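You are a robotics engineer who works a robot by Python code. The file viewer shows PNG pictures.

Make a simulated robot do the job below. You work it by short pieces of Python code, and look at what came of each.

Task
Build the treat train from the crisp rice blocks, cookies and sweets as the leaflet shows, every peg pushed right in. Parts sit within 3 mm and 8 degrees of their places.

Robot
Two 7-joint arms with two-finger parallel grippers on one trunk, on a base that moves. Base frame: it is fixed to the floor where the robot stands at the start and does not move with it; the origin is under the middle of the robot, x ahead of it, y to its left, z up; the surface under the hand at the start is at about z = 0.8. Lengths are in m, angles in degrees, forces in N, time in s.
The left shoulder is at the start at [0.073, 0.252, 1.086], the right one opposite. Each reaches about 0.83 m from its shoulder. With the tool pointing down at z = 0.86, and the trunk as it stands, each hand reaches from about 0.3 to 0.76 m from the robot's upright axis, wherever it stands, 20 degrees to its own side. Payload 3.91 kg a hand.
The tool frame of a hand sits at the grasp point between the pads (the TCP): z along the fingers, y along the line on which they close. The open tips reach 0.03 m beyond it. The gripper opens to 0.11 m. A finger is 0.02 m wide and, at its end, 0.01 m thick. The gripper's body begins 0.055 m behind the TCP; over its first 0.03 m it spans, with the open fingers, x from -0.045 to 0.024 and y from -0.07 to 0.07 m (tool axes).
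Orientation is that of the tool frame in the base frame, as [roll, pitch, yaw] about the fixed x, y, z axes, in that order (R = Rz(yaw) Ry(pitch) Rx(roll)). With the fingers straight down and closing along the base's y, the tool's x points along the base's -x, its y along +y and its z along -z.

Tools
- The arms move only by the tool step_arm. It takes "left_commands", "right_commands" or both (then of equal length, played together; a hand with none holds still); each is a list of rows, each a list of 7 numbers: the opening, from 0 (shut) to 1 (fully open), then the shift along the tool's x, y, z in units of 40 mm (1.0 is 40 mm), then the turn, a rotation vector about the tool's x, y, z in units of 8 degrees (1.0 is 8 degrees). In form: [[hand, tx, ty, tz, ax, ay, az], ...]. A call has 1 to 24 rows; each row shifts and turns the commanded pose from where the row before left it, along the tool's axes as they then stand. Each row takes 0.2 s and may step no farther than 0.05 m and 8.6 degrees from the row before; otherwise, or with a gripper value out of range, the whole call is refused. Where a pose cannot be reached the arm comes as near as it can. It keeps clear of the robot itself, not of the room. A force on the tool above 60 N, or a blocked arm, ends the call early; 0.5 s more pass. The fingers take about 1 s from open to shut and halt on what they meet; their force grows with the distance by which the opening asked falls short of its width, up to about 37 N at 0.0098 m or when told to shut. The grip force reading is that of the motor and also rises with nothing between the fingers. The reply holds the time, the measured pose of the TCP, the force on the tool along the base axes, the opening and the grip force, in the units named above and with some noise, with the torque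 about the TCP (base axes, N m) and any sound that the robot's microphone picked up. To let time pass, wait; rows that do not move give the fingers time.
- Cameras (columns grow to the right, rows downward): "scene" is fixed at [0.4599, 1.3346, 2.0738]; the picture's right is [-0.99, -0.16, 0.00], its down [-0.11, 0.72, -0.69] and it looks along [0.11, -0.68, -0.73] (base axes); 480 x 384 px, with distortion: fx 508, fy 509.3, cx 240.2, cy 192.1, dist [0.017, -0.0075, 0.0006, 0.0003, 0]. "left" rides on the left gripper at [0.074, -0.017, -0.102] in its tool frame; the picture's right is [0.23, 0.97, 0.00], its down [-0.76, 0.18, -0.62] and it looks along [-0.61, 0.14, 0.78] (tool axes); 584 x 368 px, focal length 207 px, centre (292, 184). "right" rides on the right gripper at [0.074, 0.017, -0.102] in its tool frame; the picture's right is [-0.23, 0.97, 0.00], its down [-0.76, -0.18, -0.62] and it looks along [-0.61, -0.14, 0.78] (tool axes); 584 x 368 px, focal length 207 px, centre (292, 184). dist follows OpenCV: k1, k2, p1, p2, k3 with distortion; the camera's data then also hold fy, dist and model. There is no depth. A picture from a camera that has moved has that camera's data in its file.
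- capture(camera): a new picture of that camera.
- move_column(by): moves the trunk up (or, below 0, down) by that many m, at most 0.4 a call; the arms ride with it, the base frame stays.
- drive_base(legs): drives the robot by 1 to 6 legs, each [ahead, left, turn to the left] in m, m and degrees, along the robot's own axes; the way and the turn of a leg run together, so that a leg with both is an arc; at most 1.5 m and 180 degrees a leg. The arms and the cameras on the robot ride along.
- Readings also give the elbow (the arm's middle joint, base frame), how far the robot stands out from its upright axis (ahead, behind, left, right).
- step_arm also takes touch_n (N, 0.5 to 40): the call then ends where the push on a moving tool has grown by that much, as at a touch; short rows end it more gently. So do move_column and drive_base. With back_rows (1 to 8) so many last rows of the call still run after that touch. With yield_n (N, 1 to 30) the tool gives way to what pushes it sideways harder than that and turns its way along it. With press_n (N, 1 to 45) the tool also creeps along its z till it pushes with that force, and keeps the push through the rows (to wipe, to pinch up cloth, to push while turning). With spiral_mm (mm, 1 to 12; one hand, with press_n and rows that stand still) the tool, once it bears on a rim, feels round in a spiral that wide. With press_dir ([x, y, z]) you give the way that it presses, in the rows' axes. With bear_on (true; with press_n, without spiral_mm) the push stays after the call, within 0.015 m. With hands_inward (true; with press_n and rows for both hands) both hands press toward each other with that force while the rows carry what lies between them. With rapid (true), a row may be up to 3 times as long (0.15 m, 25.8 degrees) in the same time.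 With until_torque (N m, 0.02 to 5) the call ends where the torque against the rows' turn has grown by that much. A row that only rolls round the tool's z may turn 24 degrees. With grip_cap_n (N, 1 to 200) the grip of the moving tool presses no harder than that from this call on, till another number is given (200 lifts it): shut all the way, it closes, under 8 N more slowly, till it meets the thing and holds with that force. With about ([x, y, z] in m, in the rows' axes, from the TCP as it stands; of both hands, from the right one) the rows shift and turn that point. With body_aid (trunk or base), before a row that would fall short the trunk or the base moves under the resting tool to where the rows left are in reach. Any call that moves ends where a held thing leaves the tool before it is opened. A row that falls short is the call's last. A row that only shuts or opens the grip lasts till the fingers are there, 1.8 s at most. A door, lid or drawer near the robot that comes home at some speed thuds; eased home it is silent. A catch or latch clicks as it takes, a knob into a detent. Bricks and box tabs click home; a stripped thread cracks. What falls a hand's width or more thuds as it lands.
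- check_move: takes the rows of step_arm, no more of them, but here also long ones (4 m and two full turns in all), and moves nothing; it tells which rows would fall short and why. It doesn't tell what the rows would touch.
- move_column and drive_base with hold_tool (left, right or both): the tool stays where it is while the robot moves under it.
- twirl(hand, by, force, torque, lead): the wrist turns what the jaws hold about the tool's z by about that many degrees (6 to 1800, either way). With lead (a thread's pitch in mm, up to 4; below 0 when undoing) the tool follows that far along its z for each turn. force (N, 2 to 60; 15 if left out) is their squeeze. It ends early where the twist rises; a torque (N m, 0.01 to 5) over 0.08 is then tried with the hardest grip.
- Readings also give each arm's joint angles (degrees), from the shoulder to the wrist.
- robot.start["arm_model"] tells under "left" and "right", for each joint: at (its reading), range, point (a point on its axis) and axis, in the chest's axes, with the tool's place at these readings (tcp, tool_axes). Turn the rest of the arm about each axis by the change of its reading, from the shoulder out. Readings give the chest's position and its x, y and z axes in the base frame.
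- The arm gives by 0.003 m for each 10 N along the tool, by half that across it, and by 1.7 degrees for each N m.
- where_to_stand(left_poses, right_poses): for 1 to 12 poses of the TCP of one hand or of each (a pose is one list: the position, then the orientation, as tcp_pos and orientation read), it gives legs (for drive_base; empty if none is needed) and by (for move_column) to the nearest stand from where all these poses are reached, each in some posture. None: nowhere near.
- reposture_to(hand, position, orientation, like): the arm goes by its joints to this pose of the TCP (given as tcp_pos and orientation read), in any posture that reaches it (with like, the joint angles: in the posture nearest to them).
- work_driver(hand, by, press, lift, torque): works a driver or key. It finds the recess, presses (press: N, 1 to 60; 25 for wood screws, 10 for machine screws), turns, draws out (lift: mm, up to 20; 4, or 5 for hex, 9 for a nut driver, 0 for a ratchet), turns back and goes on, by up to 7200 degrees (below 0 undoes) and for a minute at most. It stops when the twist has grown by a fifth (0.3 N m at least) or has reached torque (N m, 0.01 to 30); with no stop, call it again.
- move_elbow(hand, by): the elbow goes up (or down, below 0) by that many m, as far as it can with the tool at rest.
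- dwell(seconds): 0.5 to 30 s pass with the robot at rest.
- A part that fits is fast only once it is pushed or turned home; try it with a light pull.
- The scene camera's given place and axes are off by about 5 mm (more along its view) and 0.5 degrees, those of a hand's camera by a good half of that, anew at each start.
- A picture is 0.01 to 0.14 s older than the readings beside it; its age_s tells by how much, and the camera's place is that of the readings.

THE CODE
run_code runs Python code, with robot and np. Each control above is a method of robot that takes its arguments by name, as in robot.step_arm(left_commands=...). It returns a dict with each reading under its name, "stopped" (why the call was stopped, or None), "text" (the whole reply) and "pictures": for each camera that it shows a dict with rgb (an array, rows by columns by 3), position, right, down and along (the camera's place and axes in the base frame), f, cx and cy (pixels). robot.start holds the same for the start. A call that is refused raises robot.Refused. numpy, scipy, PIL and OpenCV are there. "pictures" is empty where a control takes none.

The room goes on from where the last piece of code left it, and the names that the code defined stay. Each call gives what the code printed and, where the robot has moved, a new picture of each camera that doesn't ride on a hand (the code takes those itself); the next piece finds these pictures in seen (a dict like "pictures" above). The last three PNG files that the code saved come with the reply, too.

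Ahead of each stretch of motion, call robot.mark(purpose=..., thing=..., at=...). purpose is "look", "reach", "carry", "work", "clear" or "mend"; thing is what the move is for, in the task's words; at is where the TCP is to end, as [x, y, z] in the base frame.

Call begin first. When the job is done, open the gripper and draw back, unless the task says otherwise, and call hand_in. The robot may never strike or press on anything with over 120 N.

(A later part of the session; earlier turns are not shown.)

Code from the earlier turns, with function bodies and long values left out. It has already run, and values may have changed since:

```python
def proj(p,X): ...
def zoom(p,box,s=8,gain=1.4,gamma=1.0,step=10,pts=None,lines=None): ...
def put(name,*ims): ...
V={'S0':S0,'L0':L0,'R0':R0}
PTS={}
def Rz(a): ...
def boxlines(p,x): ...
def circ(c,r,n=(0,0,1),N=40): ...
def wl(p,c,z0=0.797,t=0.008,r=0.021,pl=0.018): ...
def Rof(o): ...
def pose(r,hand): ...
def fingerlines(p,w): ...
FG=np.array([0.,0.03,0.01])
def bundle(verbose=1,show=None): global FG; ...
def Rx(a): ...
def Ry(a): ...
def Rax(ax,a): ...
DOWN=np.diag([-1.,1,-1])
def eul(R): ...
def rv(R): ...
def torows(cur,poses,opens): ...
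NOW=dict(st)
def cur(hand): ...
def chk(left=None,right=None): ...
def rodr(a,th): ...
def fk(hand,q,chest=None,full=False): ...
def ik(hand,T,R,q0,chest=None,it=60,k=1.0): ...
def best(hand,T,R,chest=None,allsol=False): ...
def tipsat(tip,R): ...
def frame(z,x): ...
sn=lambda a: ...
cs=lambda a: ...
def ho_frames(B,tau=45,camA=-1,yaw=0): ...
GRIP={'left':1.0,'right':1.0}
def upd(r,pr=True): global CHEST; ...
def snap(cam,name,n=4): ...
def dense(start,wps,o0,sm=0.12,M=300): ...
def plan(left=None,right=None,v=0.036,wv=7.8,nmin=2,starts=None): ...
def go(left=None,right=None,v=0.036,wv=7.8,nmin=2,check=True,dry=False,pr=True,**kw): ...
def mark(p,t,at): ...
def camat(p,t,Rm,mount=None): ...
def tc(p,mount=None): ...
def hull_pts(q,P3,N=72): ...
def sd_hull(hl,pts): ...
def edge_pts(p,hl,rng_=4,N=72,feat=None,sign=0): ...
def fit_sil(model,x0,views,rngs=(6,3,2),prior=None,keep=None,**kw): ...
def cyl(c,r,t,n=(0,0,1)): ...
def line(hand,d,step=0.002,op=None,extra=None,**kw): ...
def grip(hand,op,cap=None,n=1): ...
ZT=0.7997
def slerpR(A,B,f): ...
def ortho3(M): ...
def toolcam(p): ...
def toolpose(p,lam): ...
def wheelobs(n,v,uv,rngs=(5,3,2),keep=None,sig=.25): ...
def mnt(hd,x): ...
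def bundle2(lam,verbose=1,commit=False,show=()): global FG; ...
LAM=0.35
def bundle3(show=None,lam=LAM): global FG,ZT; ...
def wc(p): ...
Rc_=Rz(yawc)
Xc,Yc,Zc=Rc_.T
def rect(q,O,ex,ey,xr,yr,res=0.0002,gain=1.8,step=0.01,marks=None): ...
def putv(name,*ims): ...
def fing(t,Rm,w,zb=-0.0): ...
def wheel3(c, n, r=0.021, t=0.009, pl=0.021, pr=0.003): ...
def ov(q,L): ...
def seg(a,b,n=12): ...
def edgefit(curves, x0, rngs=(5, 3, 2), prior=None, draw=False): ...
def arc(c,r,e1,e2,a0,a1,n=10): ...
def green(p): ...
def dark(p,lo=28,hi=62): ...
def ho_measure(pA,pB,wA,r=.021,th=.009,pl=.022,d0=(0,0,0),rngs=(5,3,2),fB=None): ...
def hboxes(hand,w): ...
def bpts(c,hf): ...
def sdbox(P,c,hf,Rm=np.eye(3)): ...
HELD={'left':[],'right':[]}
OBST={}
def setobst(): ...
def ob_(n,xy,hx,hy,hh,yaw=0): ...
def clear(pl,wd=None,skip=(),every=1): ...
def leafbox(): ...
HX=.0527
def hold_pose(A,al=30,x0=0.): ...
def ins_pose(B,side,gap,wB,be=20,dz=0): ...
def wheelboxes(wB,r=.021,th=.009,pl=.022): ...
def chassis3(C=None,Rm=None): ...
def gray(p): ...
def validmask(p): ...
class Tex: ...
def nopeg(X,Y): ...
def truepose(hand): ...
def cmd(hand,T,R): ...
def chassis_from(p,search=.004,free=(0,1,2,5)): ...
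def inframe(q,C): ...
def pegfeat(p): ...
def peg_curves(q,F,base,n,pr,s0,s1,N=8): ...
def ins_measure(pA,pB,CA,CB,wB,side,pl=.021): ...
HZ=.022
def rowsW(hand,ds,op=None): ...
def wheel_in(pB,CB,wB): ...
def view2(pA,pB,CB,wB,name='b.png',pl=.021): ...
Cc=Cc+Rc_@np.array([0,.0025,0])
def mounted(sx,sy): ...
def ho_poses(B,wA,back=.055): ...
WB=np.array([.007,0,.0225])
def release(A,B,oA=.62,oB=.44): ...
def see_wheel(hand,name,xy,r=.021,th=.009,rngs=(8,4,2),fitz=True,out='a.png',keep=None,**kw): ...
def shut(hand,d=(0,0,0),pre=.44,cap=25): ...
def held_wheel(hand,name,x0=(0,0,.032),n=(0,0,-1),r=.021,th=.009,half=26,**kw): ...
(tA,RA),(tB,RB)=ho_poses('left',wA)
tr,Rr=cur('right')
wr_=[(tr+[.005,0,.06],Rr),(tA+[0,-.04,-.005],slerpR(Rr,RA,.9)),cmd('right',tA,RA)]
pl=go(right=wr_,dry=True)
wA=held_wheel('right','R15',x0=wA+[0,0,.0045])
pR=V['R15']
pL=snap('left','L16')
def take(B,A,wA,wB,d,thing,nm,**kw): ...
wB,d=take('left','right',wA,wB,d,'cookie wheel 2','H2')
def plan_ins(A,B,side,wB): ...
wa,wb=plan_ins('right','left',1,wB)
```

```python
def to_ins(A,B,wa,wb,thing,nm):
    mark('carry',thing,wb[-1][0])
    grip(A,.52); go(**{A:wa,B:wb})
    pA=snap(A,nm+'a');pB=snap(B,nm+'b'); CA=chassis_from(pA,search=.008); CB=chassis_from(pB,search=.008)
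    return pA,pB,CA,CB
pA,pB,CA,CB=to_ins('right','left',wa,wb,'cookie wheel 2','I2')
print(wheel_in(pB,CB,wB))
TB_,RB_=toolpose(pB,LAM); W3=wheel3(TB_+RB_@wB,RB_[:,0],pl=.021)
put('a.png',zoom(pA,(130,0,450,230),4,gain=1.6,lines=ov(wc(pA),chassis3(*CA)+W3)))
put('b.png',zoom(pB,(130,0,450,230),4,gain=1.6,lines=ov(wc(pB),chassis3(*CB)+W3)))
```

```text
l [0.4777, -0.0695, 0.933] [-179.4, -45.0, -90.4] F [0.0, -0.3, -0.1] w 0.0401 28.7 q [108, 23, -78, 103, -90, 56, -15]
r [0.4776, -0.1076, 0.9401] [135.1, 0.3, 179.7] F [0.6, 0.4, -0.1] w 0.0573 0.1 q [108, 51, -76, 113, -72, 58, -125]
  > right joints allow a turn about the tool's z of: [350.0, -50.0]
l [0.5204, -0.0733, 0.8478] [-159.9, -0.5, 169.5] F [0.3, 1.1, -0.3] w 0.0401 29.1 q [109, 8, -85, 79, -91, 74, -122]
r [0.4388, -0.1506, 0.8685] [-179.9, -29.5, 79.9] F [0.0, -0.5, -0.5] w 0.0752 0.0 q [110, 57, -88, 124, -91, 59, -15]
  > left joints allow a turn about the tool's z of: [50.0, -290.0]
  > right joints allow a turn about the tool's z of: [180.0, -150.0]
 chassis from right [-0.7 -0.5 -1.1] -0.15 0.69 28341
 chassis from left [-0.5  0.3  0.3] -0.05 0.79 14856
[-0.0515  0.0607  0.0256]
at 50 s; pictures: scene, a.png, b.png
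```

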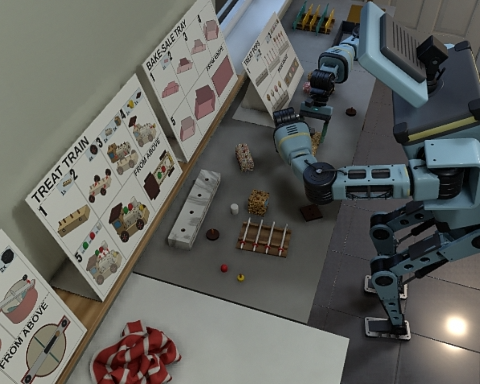

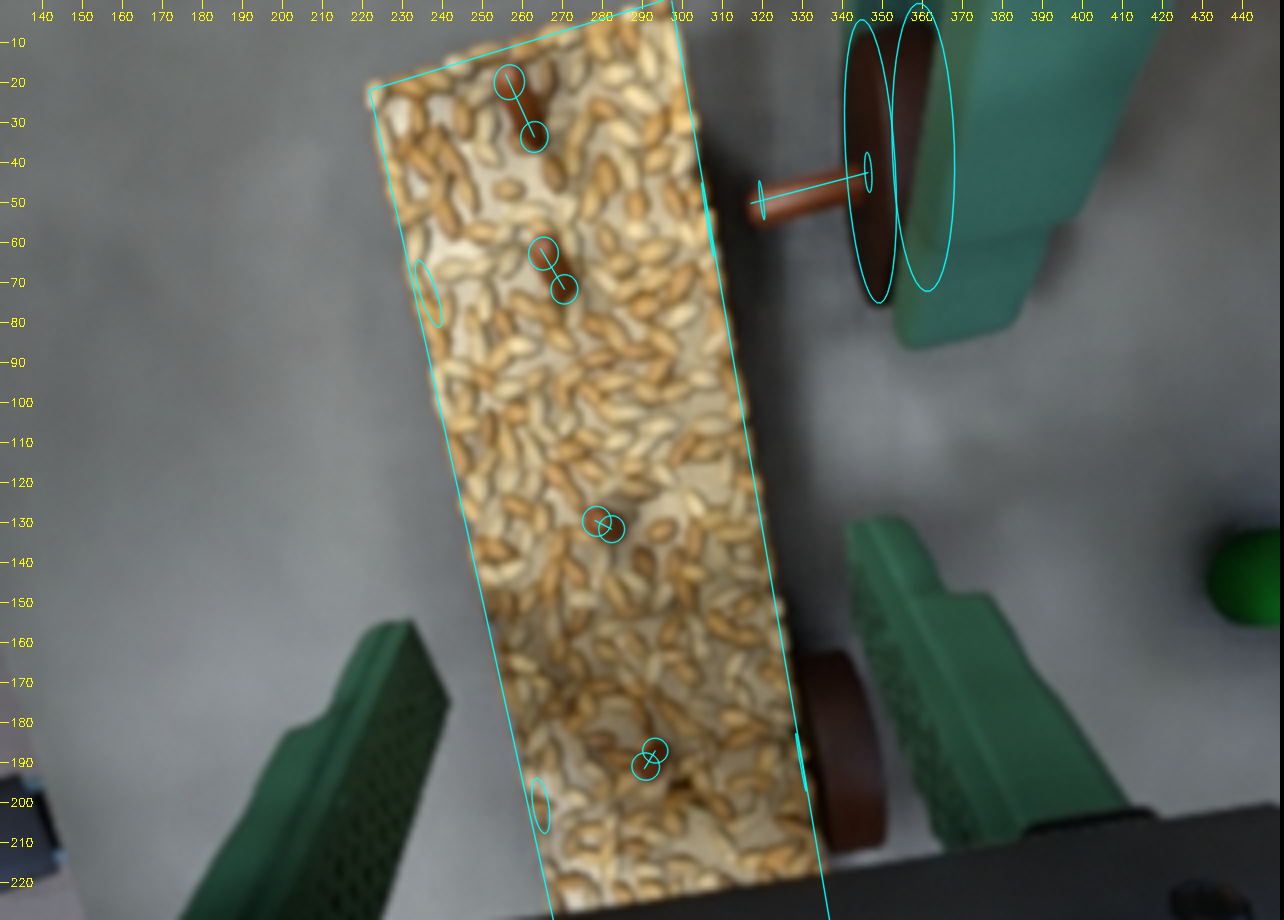

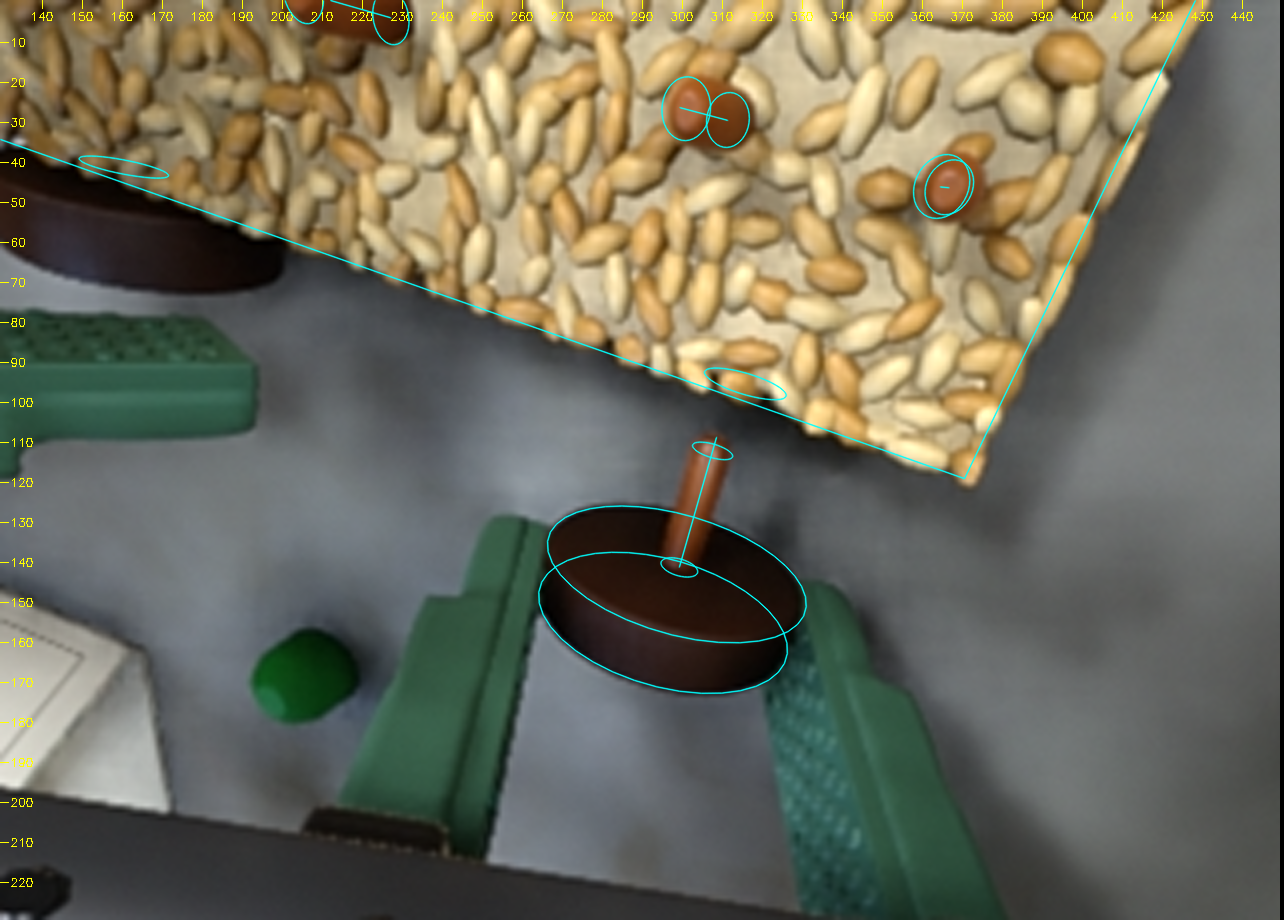

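```python
def hold_and_align(A,B,side,wB,pA,pB,CA,CB,nm):
    sg=1 if B=='right' else -1
    tH,RH=hold_pose(A); tH=CA[0]+CA[1]@Rc_.T@(tH-Cc); RH=CA[1]@Rc_.T@RH
    c,n=ins_measure(pA,pB,CA,CB,wB,side); tip=c+n*.0255
    dC=np.array([sg*HX-tip[0],side*.033-tip[1],HZ+.0005-tip[2]]); t,Rm=cur(B)
    mark('reach','chassis block',tH)
    go(**{A:[cmd(A,tH,RH)+(.62,)],B:[(t+CB[1]@dC,Rm)]},v=.02)
    grip(A,0,cap=35)
    pA=snap(A,nm+'c');pB=snap(B,nm+'d'); CA=chassis_from(pA); CB=chassis_from(pB)
    c,n=ins_measure(pA,pB,CA,CB,wB,side); return pA,pB,CA,CB,c,n
pA,pB,CA,CB,c,n=hold_and_align('right','left',1,wB,pA,pB,CA,CB,'I2')
```

```text
x [ 0.0003 -0.0006 -0.0004 -0.0011  0.003 ] sd [0.0004 0.0006 0.0189 0.0202 0.0002] 0.22 centre [-0.0512  0.0607  0.025 ] axis [-0.0028 -1.      0.0063] tip [-0.0512  0.0352  0.0252]
l [0.5174, -0.0717, 0.845] [-159.9, -0.5, 169.6] F [-0.3, 0.7, 0.0] w 0.0401 28.6 q [109, 8, -85, 80, -91, 74, -121]
r [0.4386, -0.1334, 0.8324] [179.7, -30.4, 79.7] F [0.7, 0.5, -0.1] w 0.0692 0.0 q [107, 54, -92, 122, -97, 54, -12]
  > left joints allow a turn about the tool's z of: [50.0, -290.0]
  > right joints allow a turn about the tool's z of: [180.0, -160.0]
l [0.5173, -0.0717, 0.845] [-159.9, -0.5, 169.6] F [-0.2, 1.1, 0.1] w 0.0401 29.0 q [109, 8, -85, 80, -91, 74, -121]
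r [0.4383, -0.1333, 0.8324] [180.0, -30.1, 79.6] F [0.7, -0.5, -0.3] w 0.0554 36.6 q [107, 54, -92, 122, -97, 54, -12]
  > right joints allow a turn about the tool's z of: [180.0, -160.0]
 chassis from right [-0.8 -2.2 -0.4] -0.18 0.72 22317
 chassis from left [ 0.5 -1.2  0. ] -0.23 0.71 15153
x [ 0.0004 -0.0008  0.0006 -0.0008  0.003 ] sd [0.0004 0.0006 0.019  0.0201 0.0001] 0.23 centre [-0.0532  0.0587  0.0222] axis [ 0.0028 -1.      0.007 ] tip [-0.0531  0.0332  0.0224]
at 53 s; pictures: scene, b.png
```

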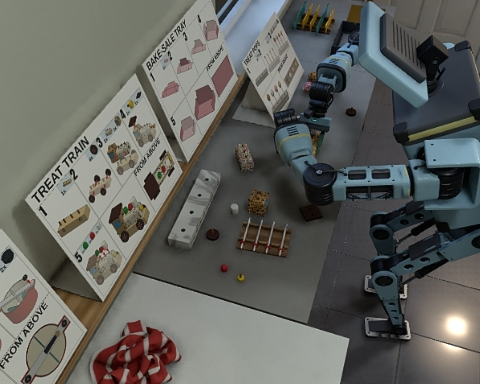

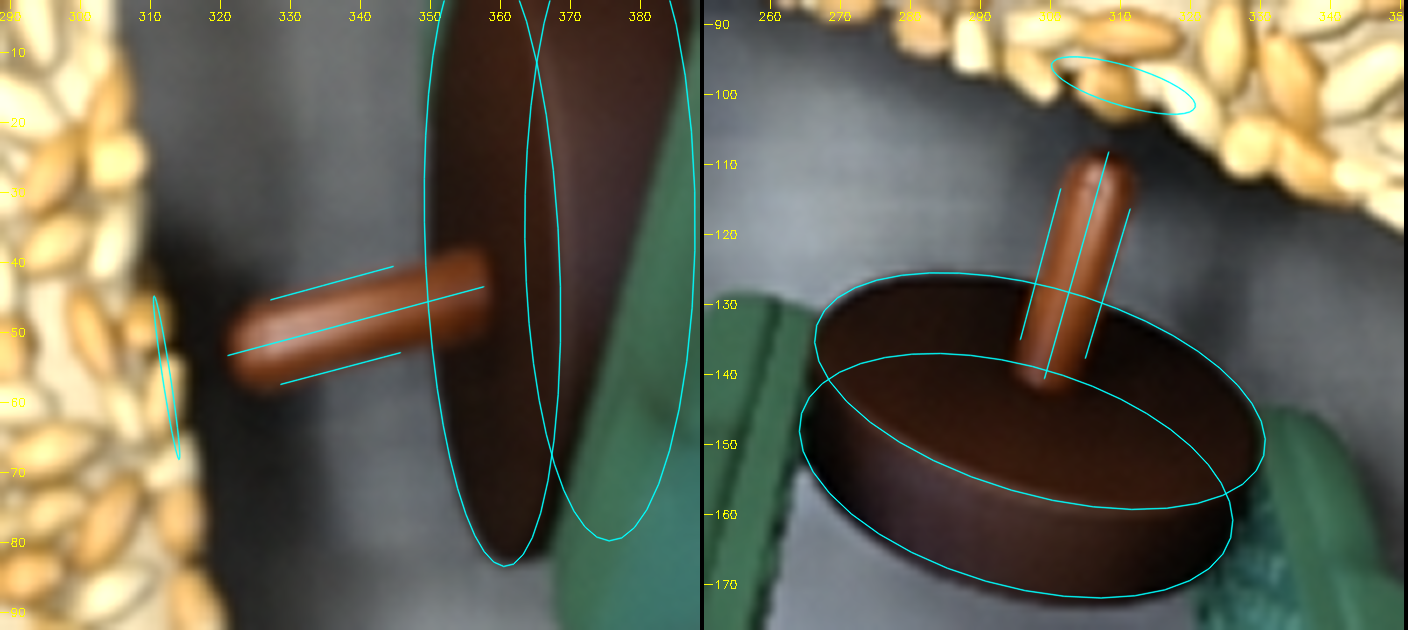

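```python
def push_in(A,B,side,wB,CB,c,n,thing,nm):
    sg=1 if B=='right' else -1; tip=c+n*.0255
    nin=-side*CB[1][:,1]; t0=cur(B)[0]; L=abs(c[1])-.0333; mark('work',thing,t0+nin*L)
    corr=CB[1]@np.array([sg*HX-tip[0],0,HZ-tip[2]]); k=int(np.ceil((L+.009)/.003))
    ds=[nin*.002+corr]+[nin*(L+.007)/k]*k
    r=upd(robot.step_arm(**{B+'_commands':rowsW(B,ds)},touch_n=10)); print((cur(B)[0]-t0)@Rc_)
    pA=snap(A,nm+'e');pB=snap(B,nm+'f'); CB=chassis_from(pB,search=.008); w=wheel_in(pB,CB,wB); print('wheel',w); view2(pA,pB,CB,wB); return w
w=push_in('right','left',1,wB,CB,c,n,'cookie wheel 2','I2')
```

```text
l [0.4869, -0.0649, 0.8434] [-160.2, 0.1, 170.3] F [7.6, -0.8, 0.7] w 0.0401 29.0 q [109, 12, -86, 89, -94, 73, -114]
r [0.4354, -0.1322, 0.8315] [180.0, -30.6, 80.4] F [-8.6, 1.1, 0.4] w 0.0554 36.7 q [107, 54, -92, 123, -97, 54, -13]
  > left joints allow a turn about the tool's z of: [50.0, -290.0]
[-0.0012 -0.0311 -0.0016]
 chassis from left [-0.8 -4.9 -0.3] 0.71 0.65 26547
wheel [-0.0529  0.0329  0.023 ]
at 56 s; pictures: scene, b.png
```

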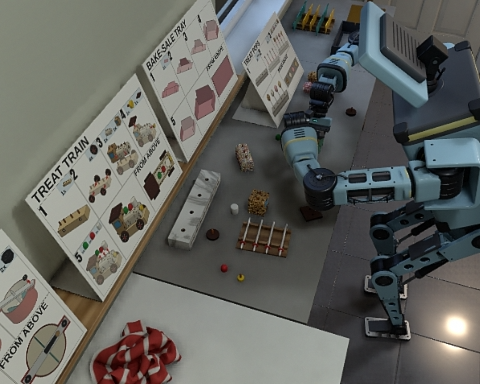

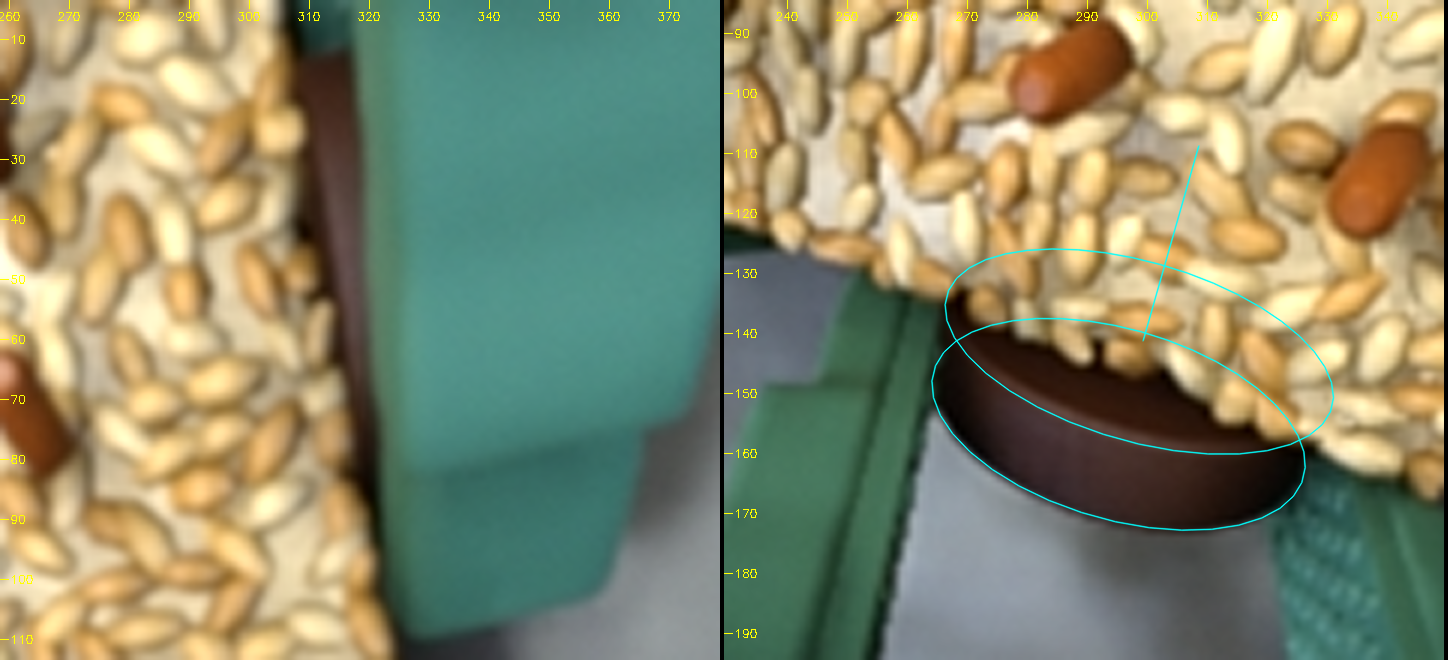

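```python
def pull(B,wB,nm,L=.010):
    r=upd(robot.step_arm(**{B+'_commands':[[0,-L/4/.04,0,0,0,0,0]]*4+[[0]*7]*2}))
    pB=snap(B,nm+'g'); CB=chassis_from(pB,search=.008); w=wheel_in(pB,CB,wB); print('wheel',w); return w
w=pull('left',wB,'I2')
mounted(-1,1); HELD['left']=[]
def pick_pose(xy,yaw,tilt,xoff=.003,gap=.0015,z=None):
    # tilt>0: fingers point away from the camera side
    R=Rz(yaw)@Ry(-tilt)@DOWN; s_=np.sign(tilt)
    tip=np.array([xy[0],xy[1],(ZT if z is None else z)+gap+FG[2]*abs(sn(tilt))]); hx=Rz(yaw)@np.array([-1.,0,0])
    return tip-s_*xoff*hx-R[:,2]*FG[1],R
for yaw,tilt in((20,20),(30,20),(20,15),(40,20)):
    g,RP=pick_pose(PTS['w2'],yaw,tilt); print(yaw,tilt,best('left',g,RP))
g,RP=pick_pose(PTS['w2'],20,22)
(tA,RA),(tB,RB)=ho_poses('right',np.array([0,0,.027]))
tl,Rl=cur('left'); tr,Rr=cur('right')
wl_=[(tl-Rl[:,2]*.05+.004*Yc,Rl,.44),(np.array([.56,.08,.93]),slerpR(Rl,RP,.3),.52),(g+[-.03,-.03,.08],RP,.52),(g+[0,0,.045],RP,.52)]
wr_=[(tr-Rr[:,2]*.05,Rr,.62),(tB,RB,.58)]
GRIP['left']=.44;GRIP['right']=.62
pl=go(left=wl_,right=wr_,dry=True); clear(pl)
pl2=plan(left=[(g,RP,.52)],starts={'left':wl_[-1][:2]}); clear(pl2)
print(chk(left=[w[:2] for w in wl_]+[(g,RP)]))
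GRIP['left']=0;GRIP['right']=0
```

```text
l [0.4936, -0.067, 0.8445] [-160.0, -0.4, 169.5] F [-0.3, 0.2, 0.1] w 0.0401 28.7 q [109, 11, -86, 86, -93, 74, -117]
r [0.4405, -0.1344, 0.8319] [179.7, -30.3, 79.5] F [0.5, -1.3, 0.0] w 0.0554 37.4 q [107, 54, -91, 122, -97, 54, -12]
  > left joints allow a turn about the tool's z of: [50.0, -290.0]
 chassis from left [-0.4 -0.7  0.9] -0.37 0.66 26251
wheel [-0.0527  0.0342  0.0223]
20 20 (42, [114, 35, -93, 61, -107, 69, -130], [0.36, 0.42, 1.06])
30 20 (44, [115, 33, -94, 59, -108, 71, -119], [0.37, 0.41, 1.06])
20 15 (36, [115, 31, -92, 53, -102, 72, -136], [0.37, 0.4, 1.06])
40 20 (41, [115, 30, -93, 56, -110, 74, -110], [0.37, 0.39, 1.06])
16 rows: every row is in reach
{'hands': (7, 0), 'l-table': (18, 0), 'l-chassis': (5, 0), 'l-cab': (18, 9), 'l-m-11': (3, 0), 'r-table': (4, 0), 'r-chassis': (6, 3), 'r-m11': (4, 0)}
{'hands': (359, 0), 'l-table': (1, 2), 'l-w2': (3, 2), 'l-w2p': (22, 0), 'l-cab': (24, 2), 'l-marble': (24, 2)}
every row is in reach
at 57 s; pictures: scene
```

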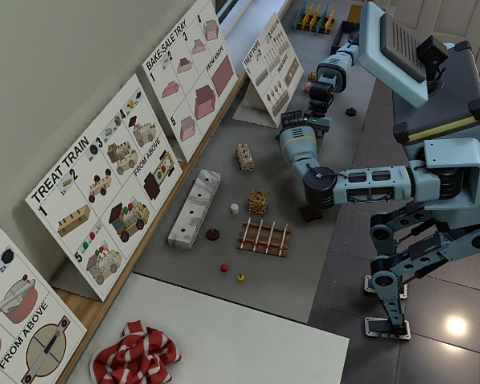

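```python
pA=snap('right','I2h')
put('a.png',zoom(V['I2f'],(255,110,345,185),8,gain=2.2),zoom(V['I2g'],(255,110,345,185),8,gain=2.2))
put('b.png',zoom(V['I2e'],(285,0,355,110),8,gain=2.2),zoom(pA,(285,0,355,110),8,gain=2.2))
```

```text
at 57 s; pictures: a.png, b.png
```

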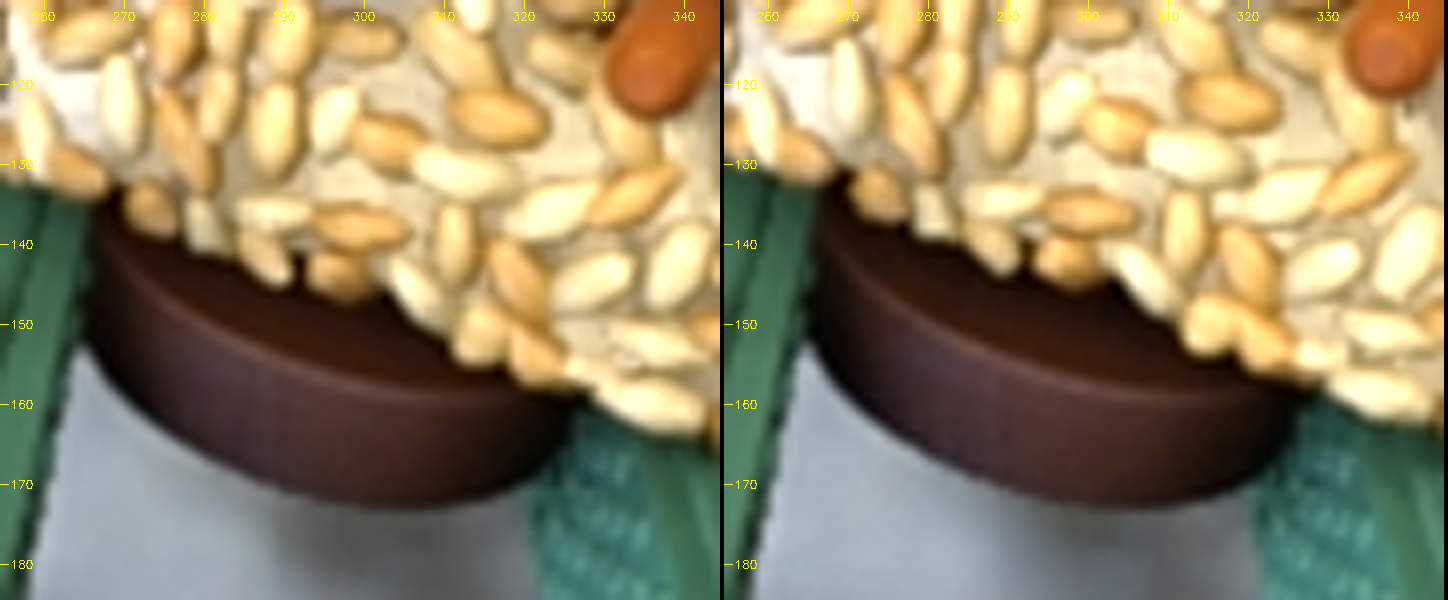

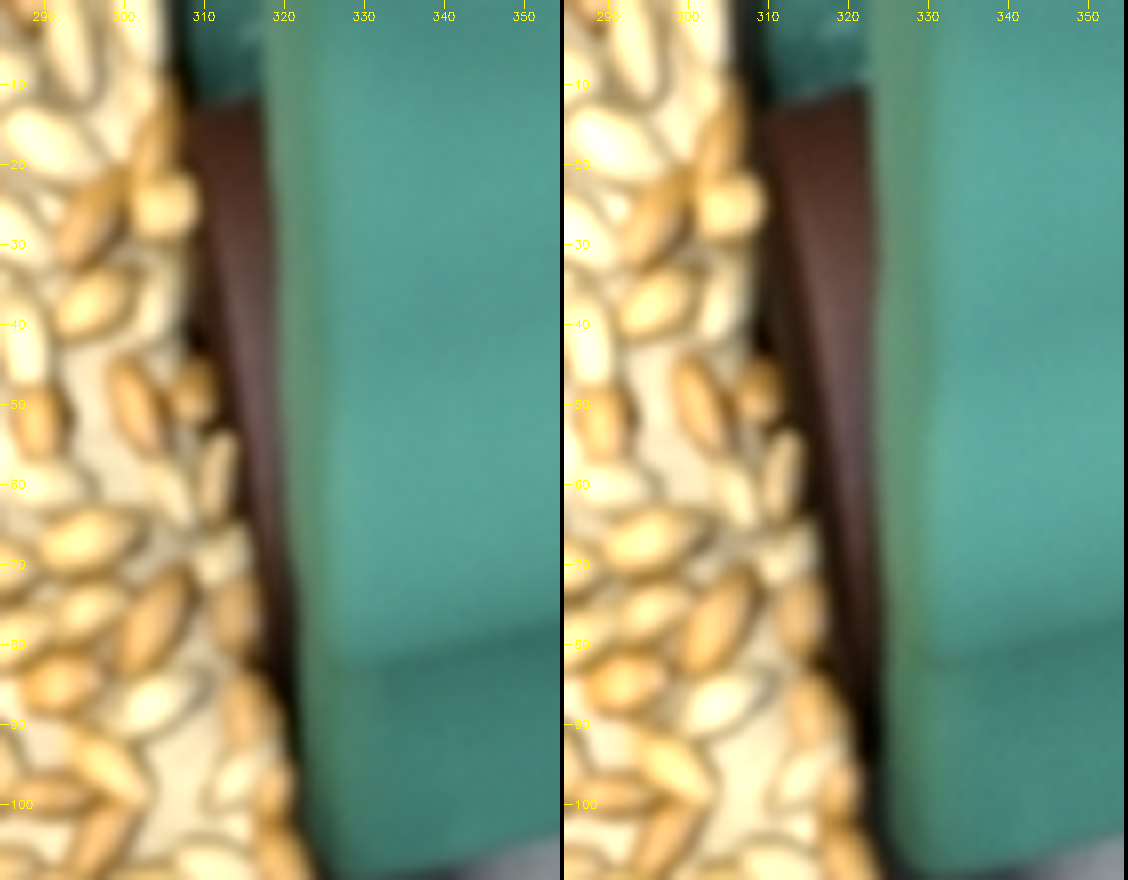

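```python
HELD['left']=wheelboxes(wB)
t0=cur('left')[0]; mark('work','cookie wheel 2',t0-.002*Yc)
r=upd(robot.step_arm(left_commands=[[0,.003/.04,0,0,0,0,0]]*3+[[0]*7]*7,press_n=20,press_dir=[1,0,0])); print((cur('left')[0]-t0)@Rc_,r['left_torque'],r['right_torque'])
pA=snap('right','I2i');pB=snap('left','I2j'); CB=chassis_from(pB,search=.016); print(wheel_in(pB,CB,wB))
put('a.png',zoom(V['I2f'],(255,110,345,185),8,gain=2.2),zoom(pB,(255,110,345,185),8,gain=2.2))
put('b.png',zoom(V['I2e'],(285,0,355,110),8,gain=2.2),zoom(pA,(285,0,355,110),8,gain=2.2))
```

```text
l [0.4809, -0.0632, 0.8445] [-160.1, 0.8, 170.9] F [18.6, -4.1, 1.3] w 0.0401 29.0 q [108, 13, -86, 91, -95, 73, -112]
r [0.43, -0.131, 0.8321] [-179.8, -30.5, 81.9] F [-19.4, 2.9, 2.6] w 0.0554 36.7 q [107, 54, -92, 123, -96, 54, -15]
  > left joints allow a turn about the tool's z of: [60.0, -300.0]
[-0.0015 -0.0132  0.    ] [-0.02, -0.3, 0.45] [0.13, -0.12, 1.0]
 chassis from left [-1.  -9.5  0.3] 2.19 0.64 26974
[-0.0528  0.033   0.023 ]
at 59 s; pictures: scene, a.png, b.png
```

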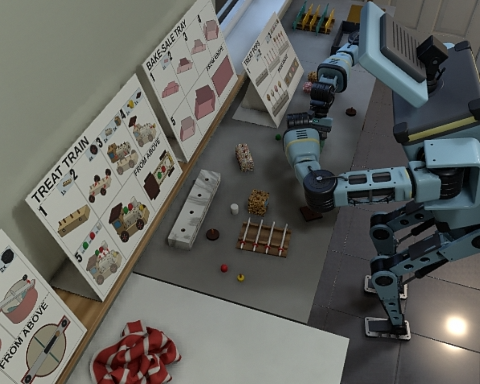

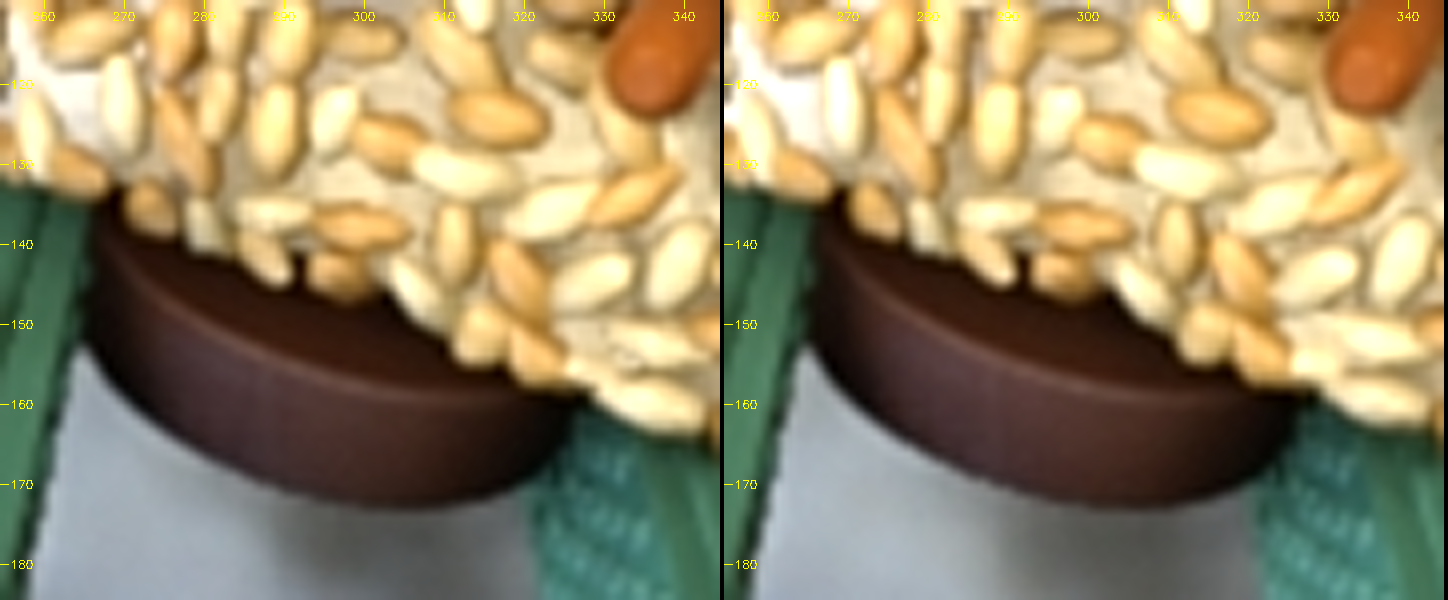

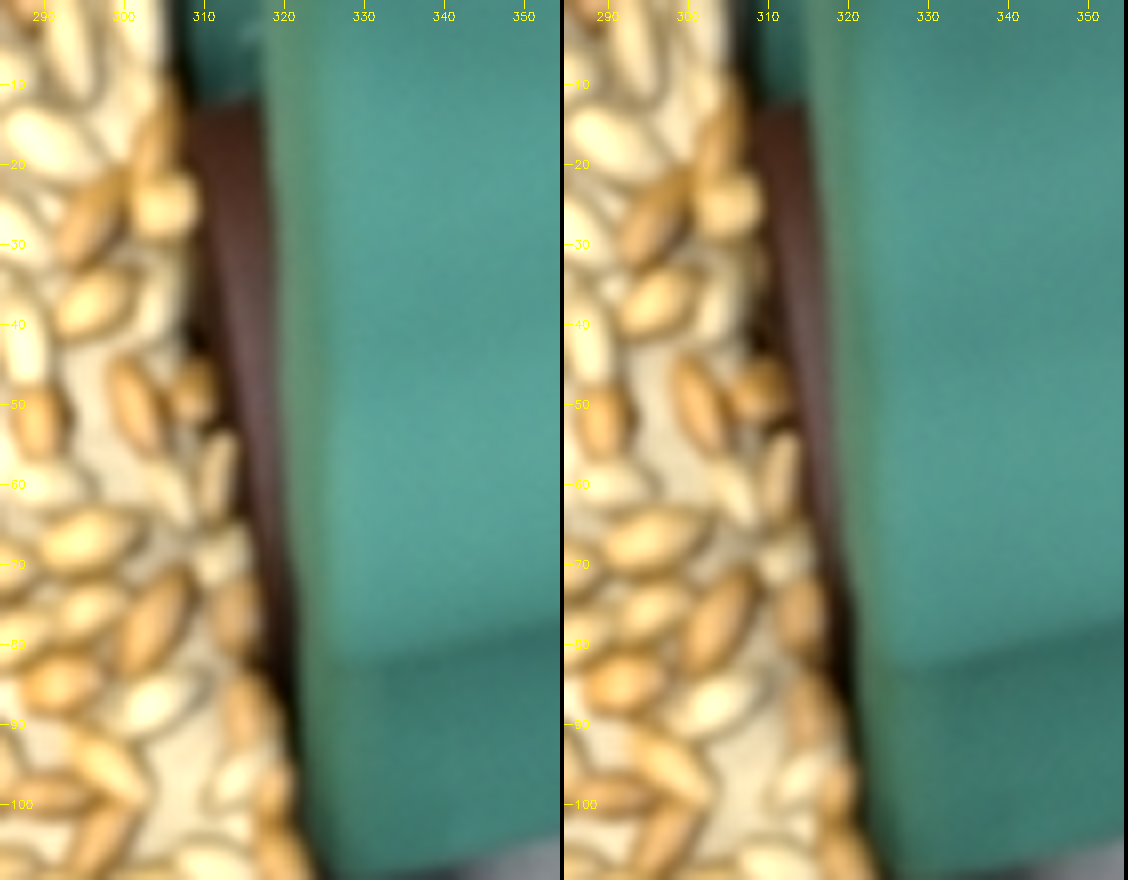

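```python
r=upd(robot.step_arm(left_commands=[[0,-.004/.04,0,0,0,0,0]]*4+[[0]*7]*2))
pB=snap('left','I2k'); CB=chassis_from(pB,search=.008); print(wheel_in(pB,CB,wB))
if r['left_ft_force'][0]>-1.5:
    r=upd(robot.step_arm(left_commands=[[0,-.0015/.04,0,0,0,0,0]]*2+[[0]*7]*2))
    pB=snap('left','I2l'); CB=chassis_from(pB,search=.008); print(wheel_in(pB,CB,wB))
```

```text
l [0.4906, -0.0668, 0.8439] [-159.9, 0.0, 169.9] F [3.2, -0.2, 0.3] w 0.0401 28.7 q [108, 11, -86, 88, -93, 74, -116]
r [0.4373, -0.1329, 0.8312] [179.9, -30.5, 80.0] F [-2.9, 1.2, -0.3] w 0.0554 36.2 q [107, 54, -92, 123, -97, 54, -13]
  > left joints allow a turn about the tool's z of: [50.0, -290.0]
 chassis from left [-0.3 -2.   0.1] 0.27 0.66 26650
[-0.0527  0.033   0.0225]
l [0.4924, -0.0683, 0.8437] [-160.1, -0.3, 169.5] F [2.8, 1.0, 0.6] w 0.0401 28.2 q [108, 11, -86, 87, -93, 74, -116]
r [0.4386, -0.1326, 0.8315] [179.9, -30.3, 79.8] F [-1.8, -0.6, 0.4] w 0.0554 36.8 q [107, 54, -92, 122, -97, 54, -12]
  > left joints allow a turn about the tool's z of: [50.0, -290.0]
 chassis from left [ 0.6 -0.4  0.2] -0.25 0.65 26619
[-0.0526  0.0329  0.0223]
at 61 s; pictures: scene
```

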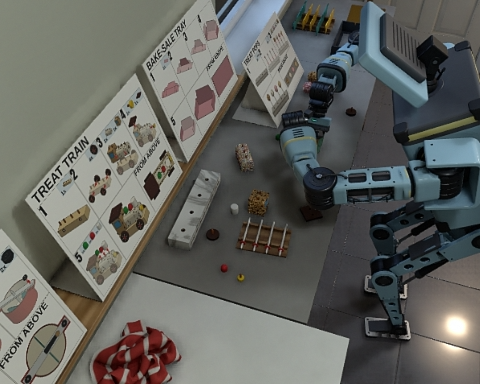

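```python
r=upd(robot.step_arm(left_commands=[[0,-.0025/.04,0,0,0,0,0]]*2+[[0]*7]*3))
pB=snap('left','I2m'); CB=chassis_from(pB,search=.008); print(wheel_in(pB,CB,wB))
```

```text
l [0.4965, -0.0681, 0.8427] [-160.2, -0.5, 169.5] F [0.2, 1.6, -0.2] w 0.0401 28.7 q [108, 10, -85, 86, -93, 74, -117]
r [0.439, -0.1327, 0.8315] [179.9, -30.2, 79.5] F [0.8, -1.4, 0.8] w 0.0554 36.9 q [107, 54, -92, 122, -98, 54, -12]
  > left joints allow a turn about the tool's z of: [50.0, -290.0]
 chassis from left [-0.3 -0.4 -0.1] -0.39 0.67 25496
[-0.0526  0.0366  0.0222]
at 63 s; pictures: scene
```

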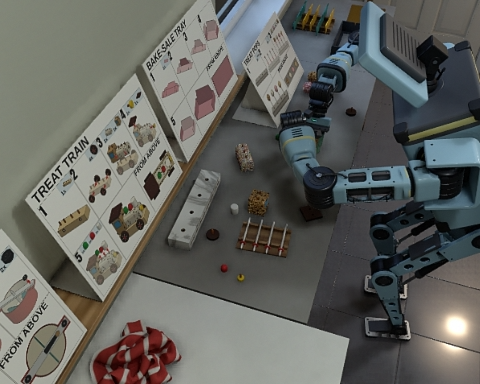

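```python
def wheelY(v,sx,sy,a0,a1,C=None,y0=.038,face='out',feat=None,search=.012):
    p=V[v]; C=C or chassis_from(p,search=search); q=inframe(wc(p),C); F=feat or p
    cv=lambda x:[(F,proj(q,arc(np.array([sx*HX,sy*x[0],HZ]),.021,np.array([1.,0,0]),np.array([0,0,1.]),a0,a1,20)))]
    x,sd,m=edgefit(cv,[y0],rngs=(4,2,2)); print(v,'Y',x,sd,round(m,2))
    c=cv(x)[0][1].mean(0).astype(int); c=[np.clip(c[0],45,530),np.clip(c[1],45,320)]
    return zoom(p,(c[0]-45,c[1]-45,c[0]+45,c[1]+45),5,gain=2.2,lines=[cv(x)[0][1]]+ov(q,[circ([sx*HX,sy*.028,HZ],.021,(0,1,0))]))
put('a.png',wheelY('I2a',1,1,40,140),wheelY('I2b',1,1,70,150),wheelY('R12',1,1,40,140) if False else wheelY('I2d',1,1,70,150))
put('b.png',wheelY('I2f',-1,1,50,150),wheelY('I2j',-1,1,50,150,search=.016),wheelY('R9',1,1,30,130))
```

```text
chassis from right [-0.7 -0.5 -1.1] -0.15 0.69 28341
I2a Y [0.0411] [0.0003] 0.44
 chassis from left [-0.5  0.3  0.3] -0.05 0.79 14856
I2b Y [0.0403] [0.0002] 0.3
 chassis from left [ 0.5 -1.2  0. ] -0.23 0.71 15153
I2d Y [0.0362] [0.0002] 0.38
 chassis from left [-0.8 -4.9 -0.3] 0.71 0.65 26547
I2f Y [0.0382] [0.0003] 0.3
 chassis from left [-1.  -9.5  0.3] 2.19 0.64 26974
I2j Y [0.0382] [0.0003] 0.3
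 chassis from right [ 1.  -4.9  0.3] -1.69 0.48 27985
R9 Y [0.0376] [0.0003] 0.3
at 63 s; pictures: a.png, b.png
```

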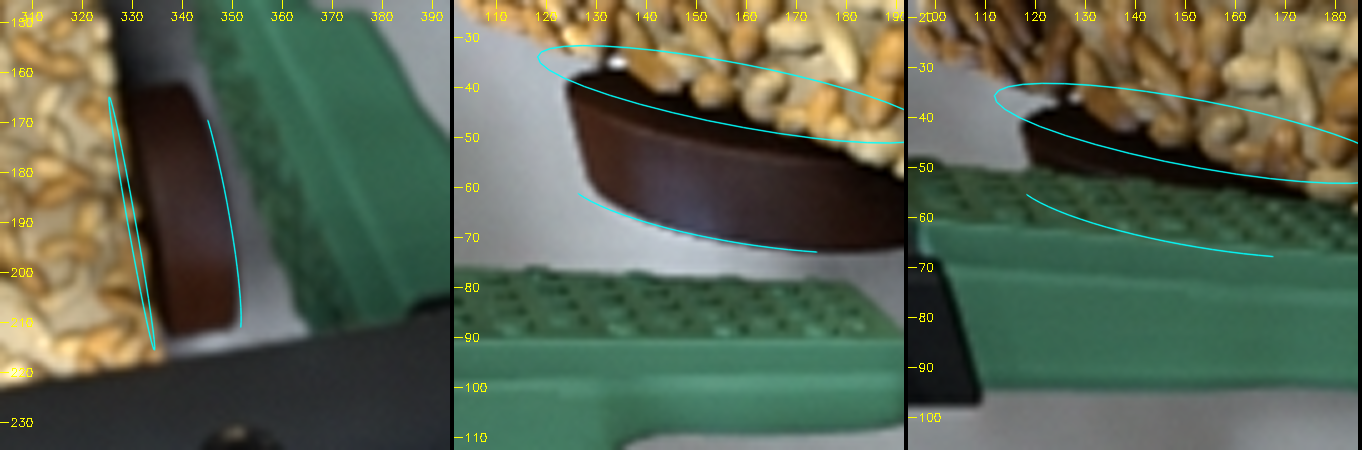

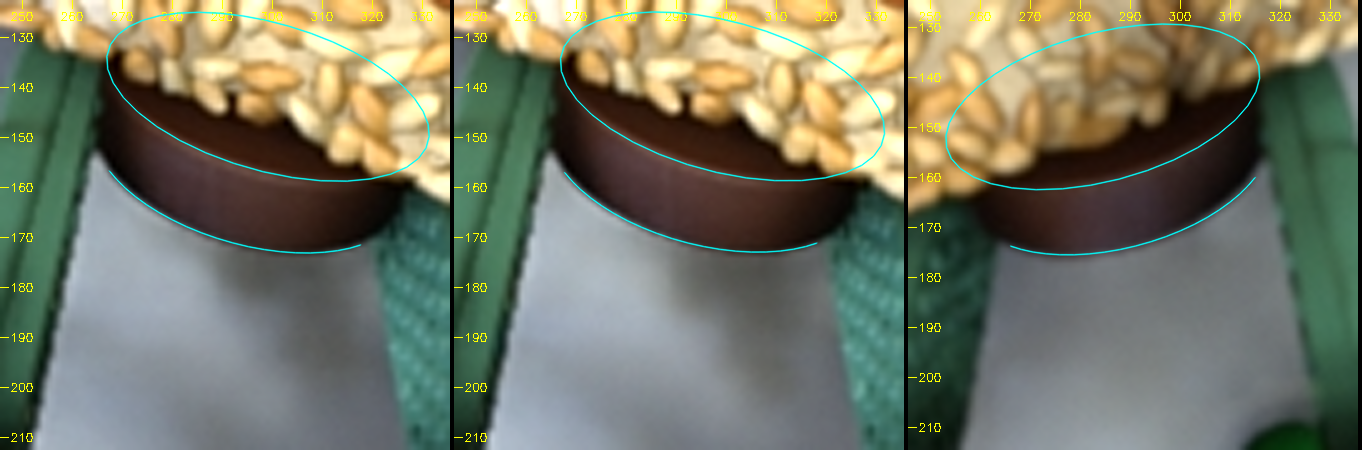

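```python
put('a.png',wheelY('L15',1,1,40,140,y0=.04),zoom(V['R12'],(330,60,480,210),4,gain=2),zoom(V['R13'],(330,60,480,230),4,gain=2))
put('b.png',zoom(V['R11'],(240,110,340,190),7,gain=2.2),zoom(V['R9'],(240,110,340,190),7,gain=2.2))
for v in('R11','L15','L16','R15'):
    C=chassis_from(V[v],search=.008)
```

```text
chassis from left [ 0.5 -0.8  0.2] -0.07 0.76 29426
L15 Y [0.0411] [0.0004] 0.36
 chassis from right [-0.3  1.9  0.5] -0.04 0.49 27750
 chassis from left [ 0.5 -0.8  0.2] -0.07 0.76 29426
 chassis from left [ 0.5 -1.2  0.1] -0.23 0.65 20809
 chassis from right [-0.5 -0.4 -0.5] -0.03 0.7 29401
at 63 s; pictures: a.png, b.png
```

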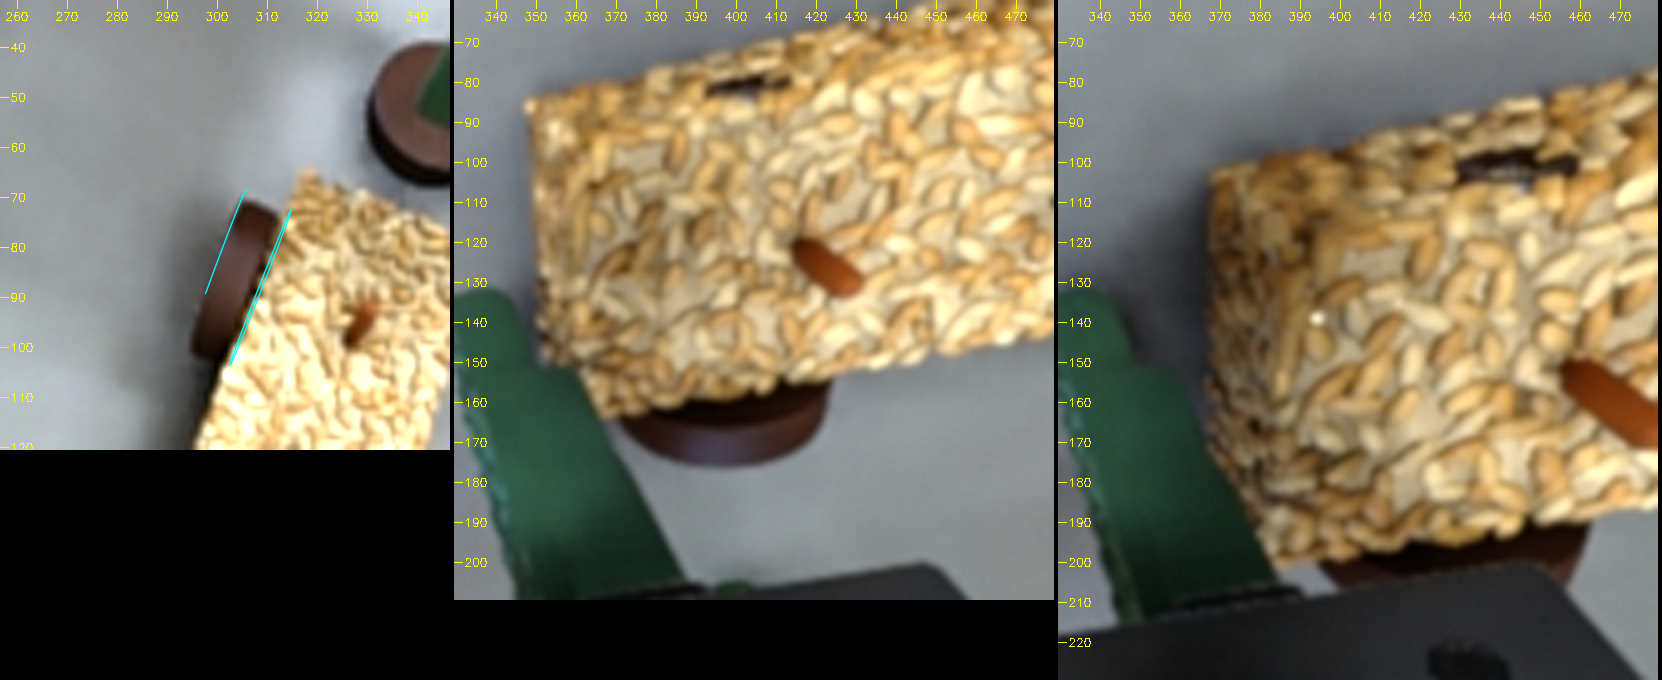

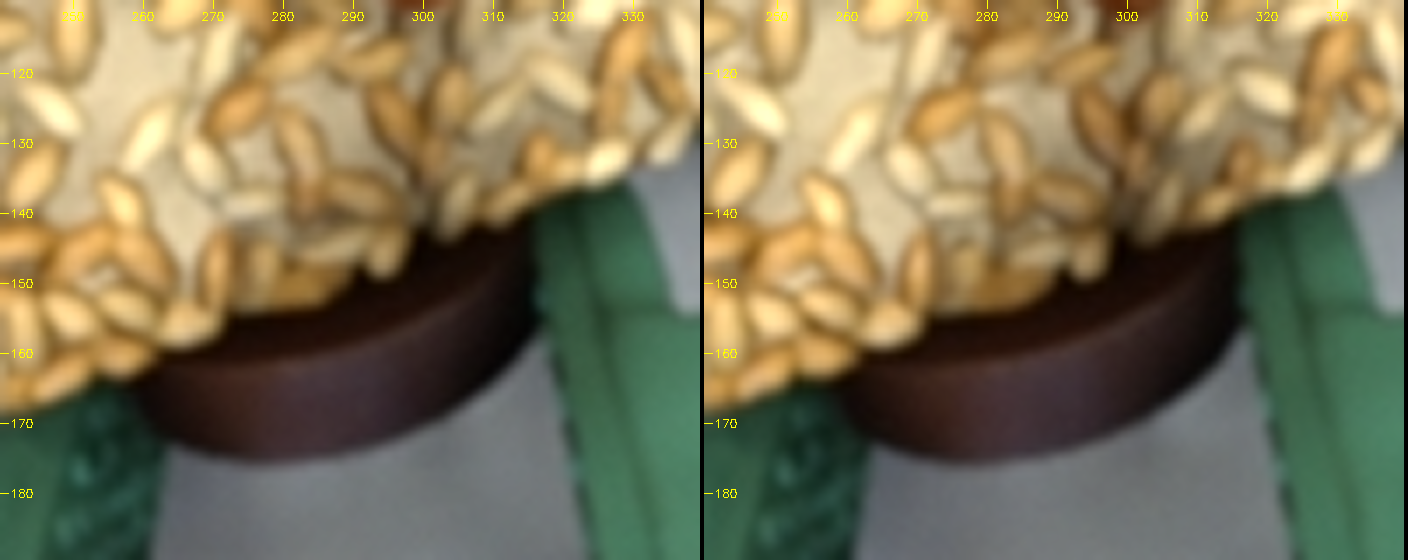

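```python
t0=cur('left')[0]; mark('mend','cookie wheel 2',t0-.004*Yc)
r=upd(robot.step_arm(left_commands=[[0,.0025/.04,0,0,0,0,0]]*3+[[0]*7]))
pB=snap('left','I2n'); CB=chassis_from(pB,search=.008); print(wheel_in(pB,CB,wB))
mark('clear','cookie wheel 2',t0+[0,.02,.05])
release('right','left'); HELD['left']=[]
put('a.png',wheelY('I2n',-1,1,50,150),(snap('left','I2o') and wheelY('I2o',-1,1,50,150)))
```

```text
l [0.4897, -0.0668, 0.8454] [-160.1, -0.1, 169.8] F [6.1, -0.2, 0.7] w 0.0401 28.6 q [108, 11, -86, 88, -94, 74, -115]
r [0.4381, -0.1329, 0.8318] [179.8, -30.5, 80.3] F [-5.3, 0.5, 0.7] w 0.0554 36.5 q [107, 54, -91, 123, -97, 54, -13]
  > left joints allow a turn about the tool's z of: [50.0, -290.0]
 chassis from left [ 0.  -2.6  1.2] 0.22 0.65 26621
[-0.0529  0.0329  0.023 ]
l [0.4897, -0.0672, 0.8432] [-160.0, 0.1, 170.0] F [-0.3, -0.1, 0.3] w 0.0481 0.1 q [108, 11, -86, 88, -94, 73, -115]
r [0.4391, -0.1339, 0.832] [180.0, -30.4, 79.8] F [0.3, 0.4, 0.3] w 0.0686 0.0 q [107, 54, -91, 122, -97, 54, -13]
  > left joints allow a turn about the tool's z of: [50.0, -290.0]
  > right joints allow a turn about the tool's z of: [180.0, -160.0]
 chassis from left [ 0.  -2.6  1.2] 0.22 0.65 26621
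I2n Y [0.0383] [0.0003] 0.29
 chassis from left [-0.4 -1.2 -0.8] -0.16 0.67 26977
I2o Y [0.0385] [0.0003] 0.35
at 65 s; pictures: scene, a.png
```

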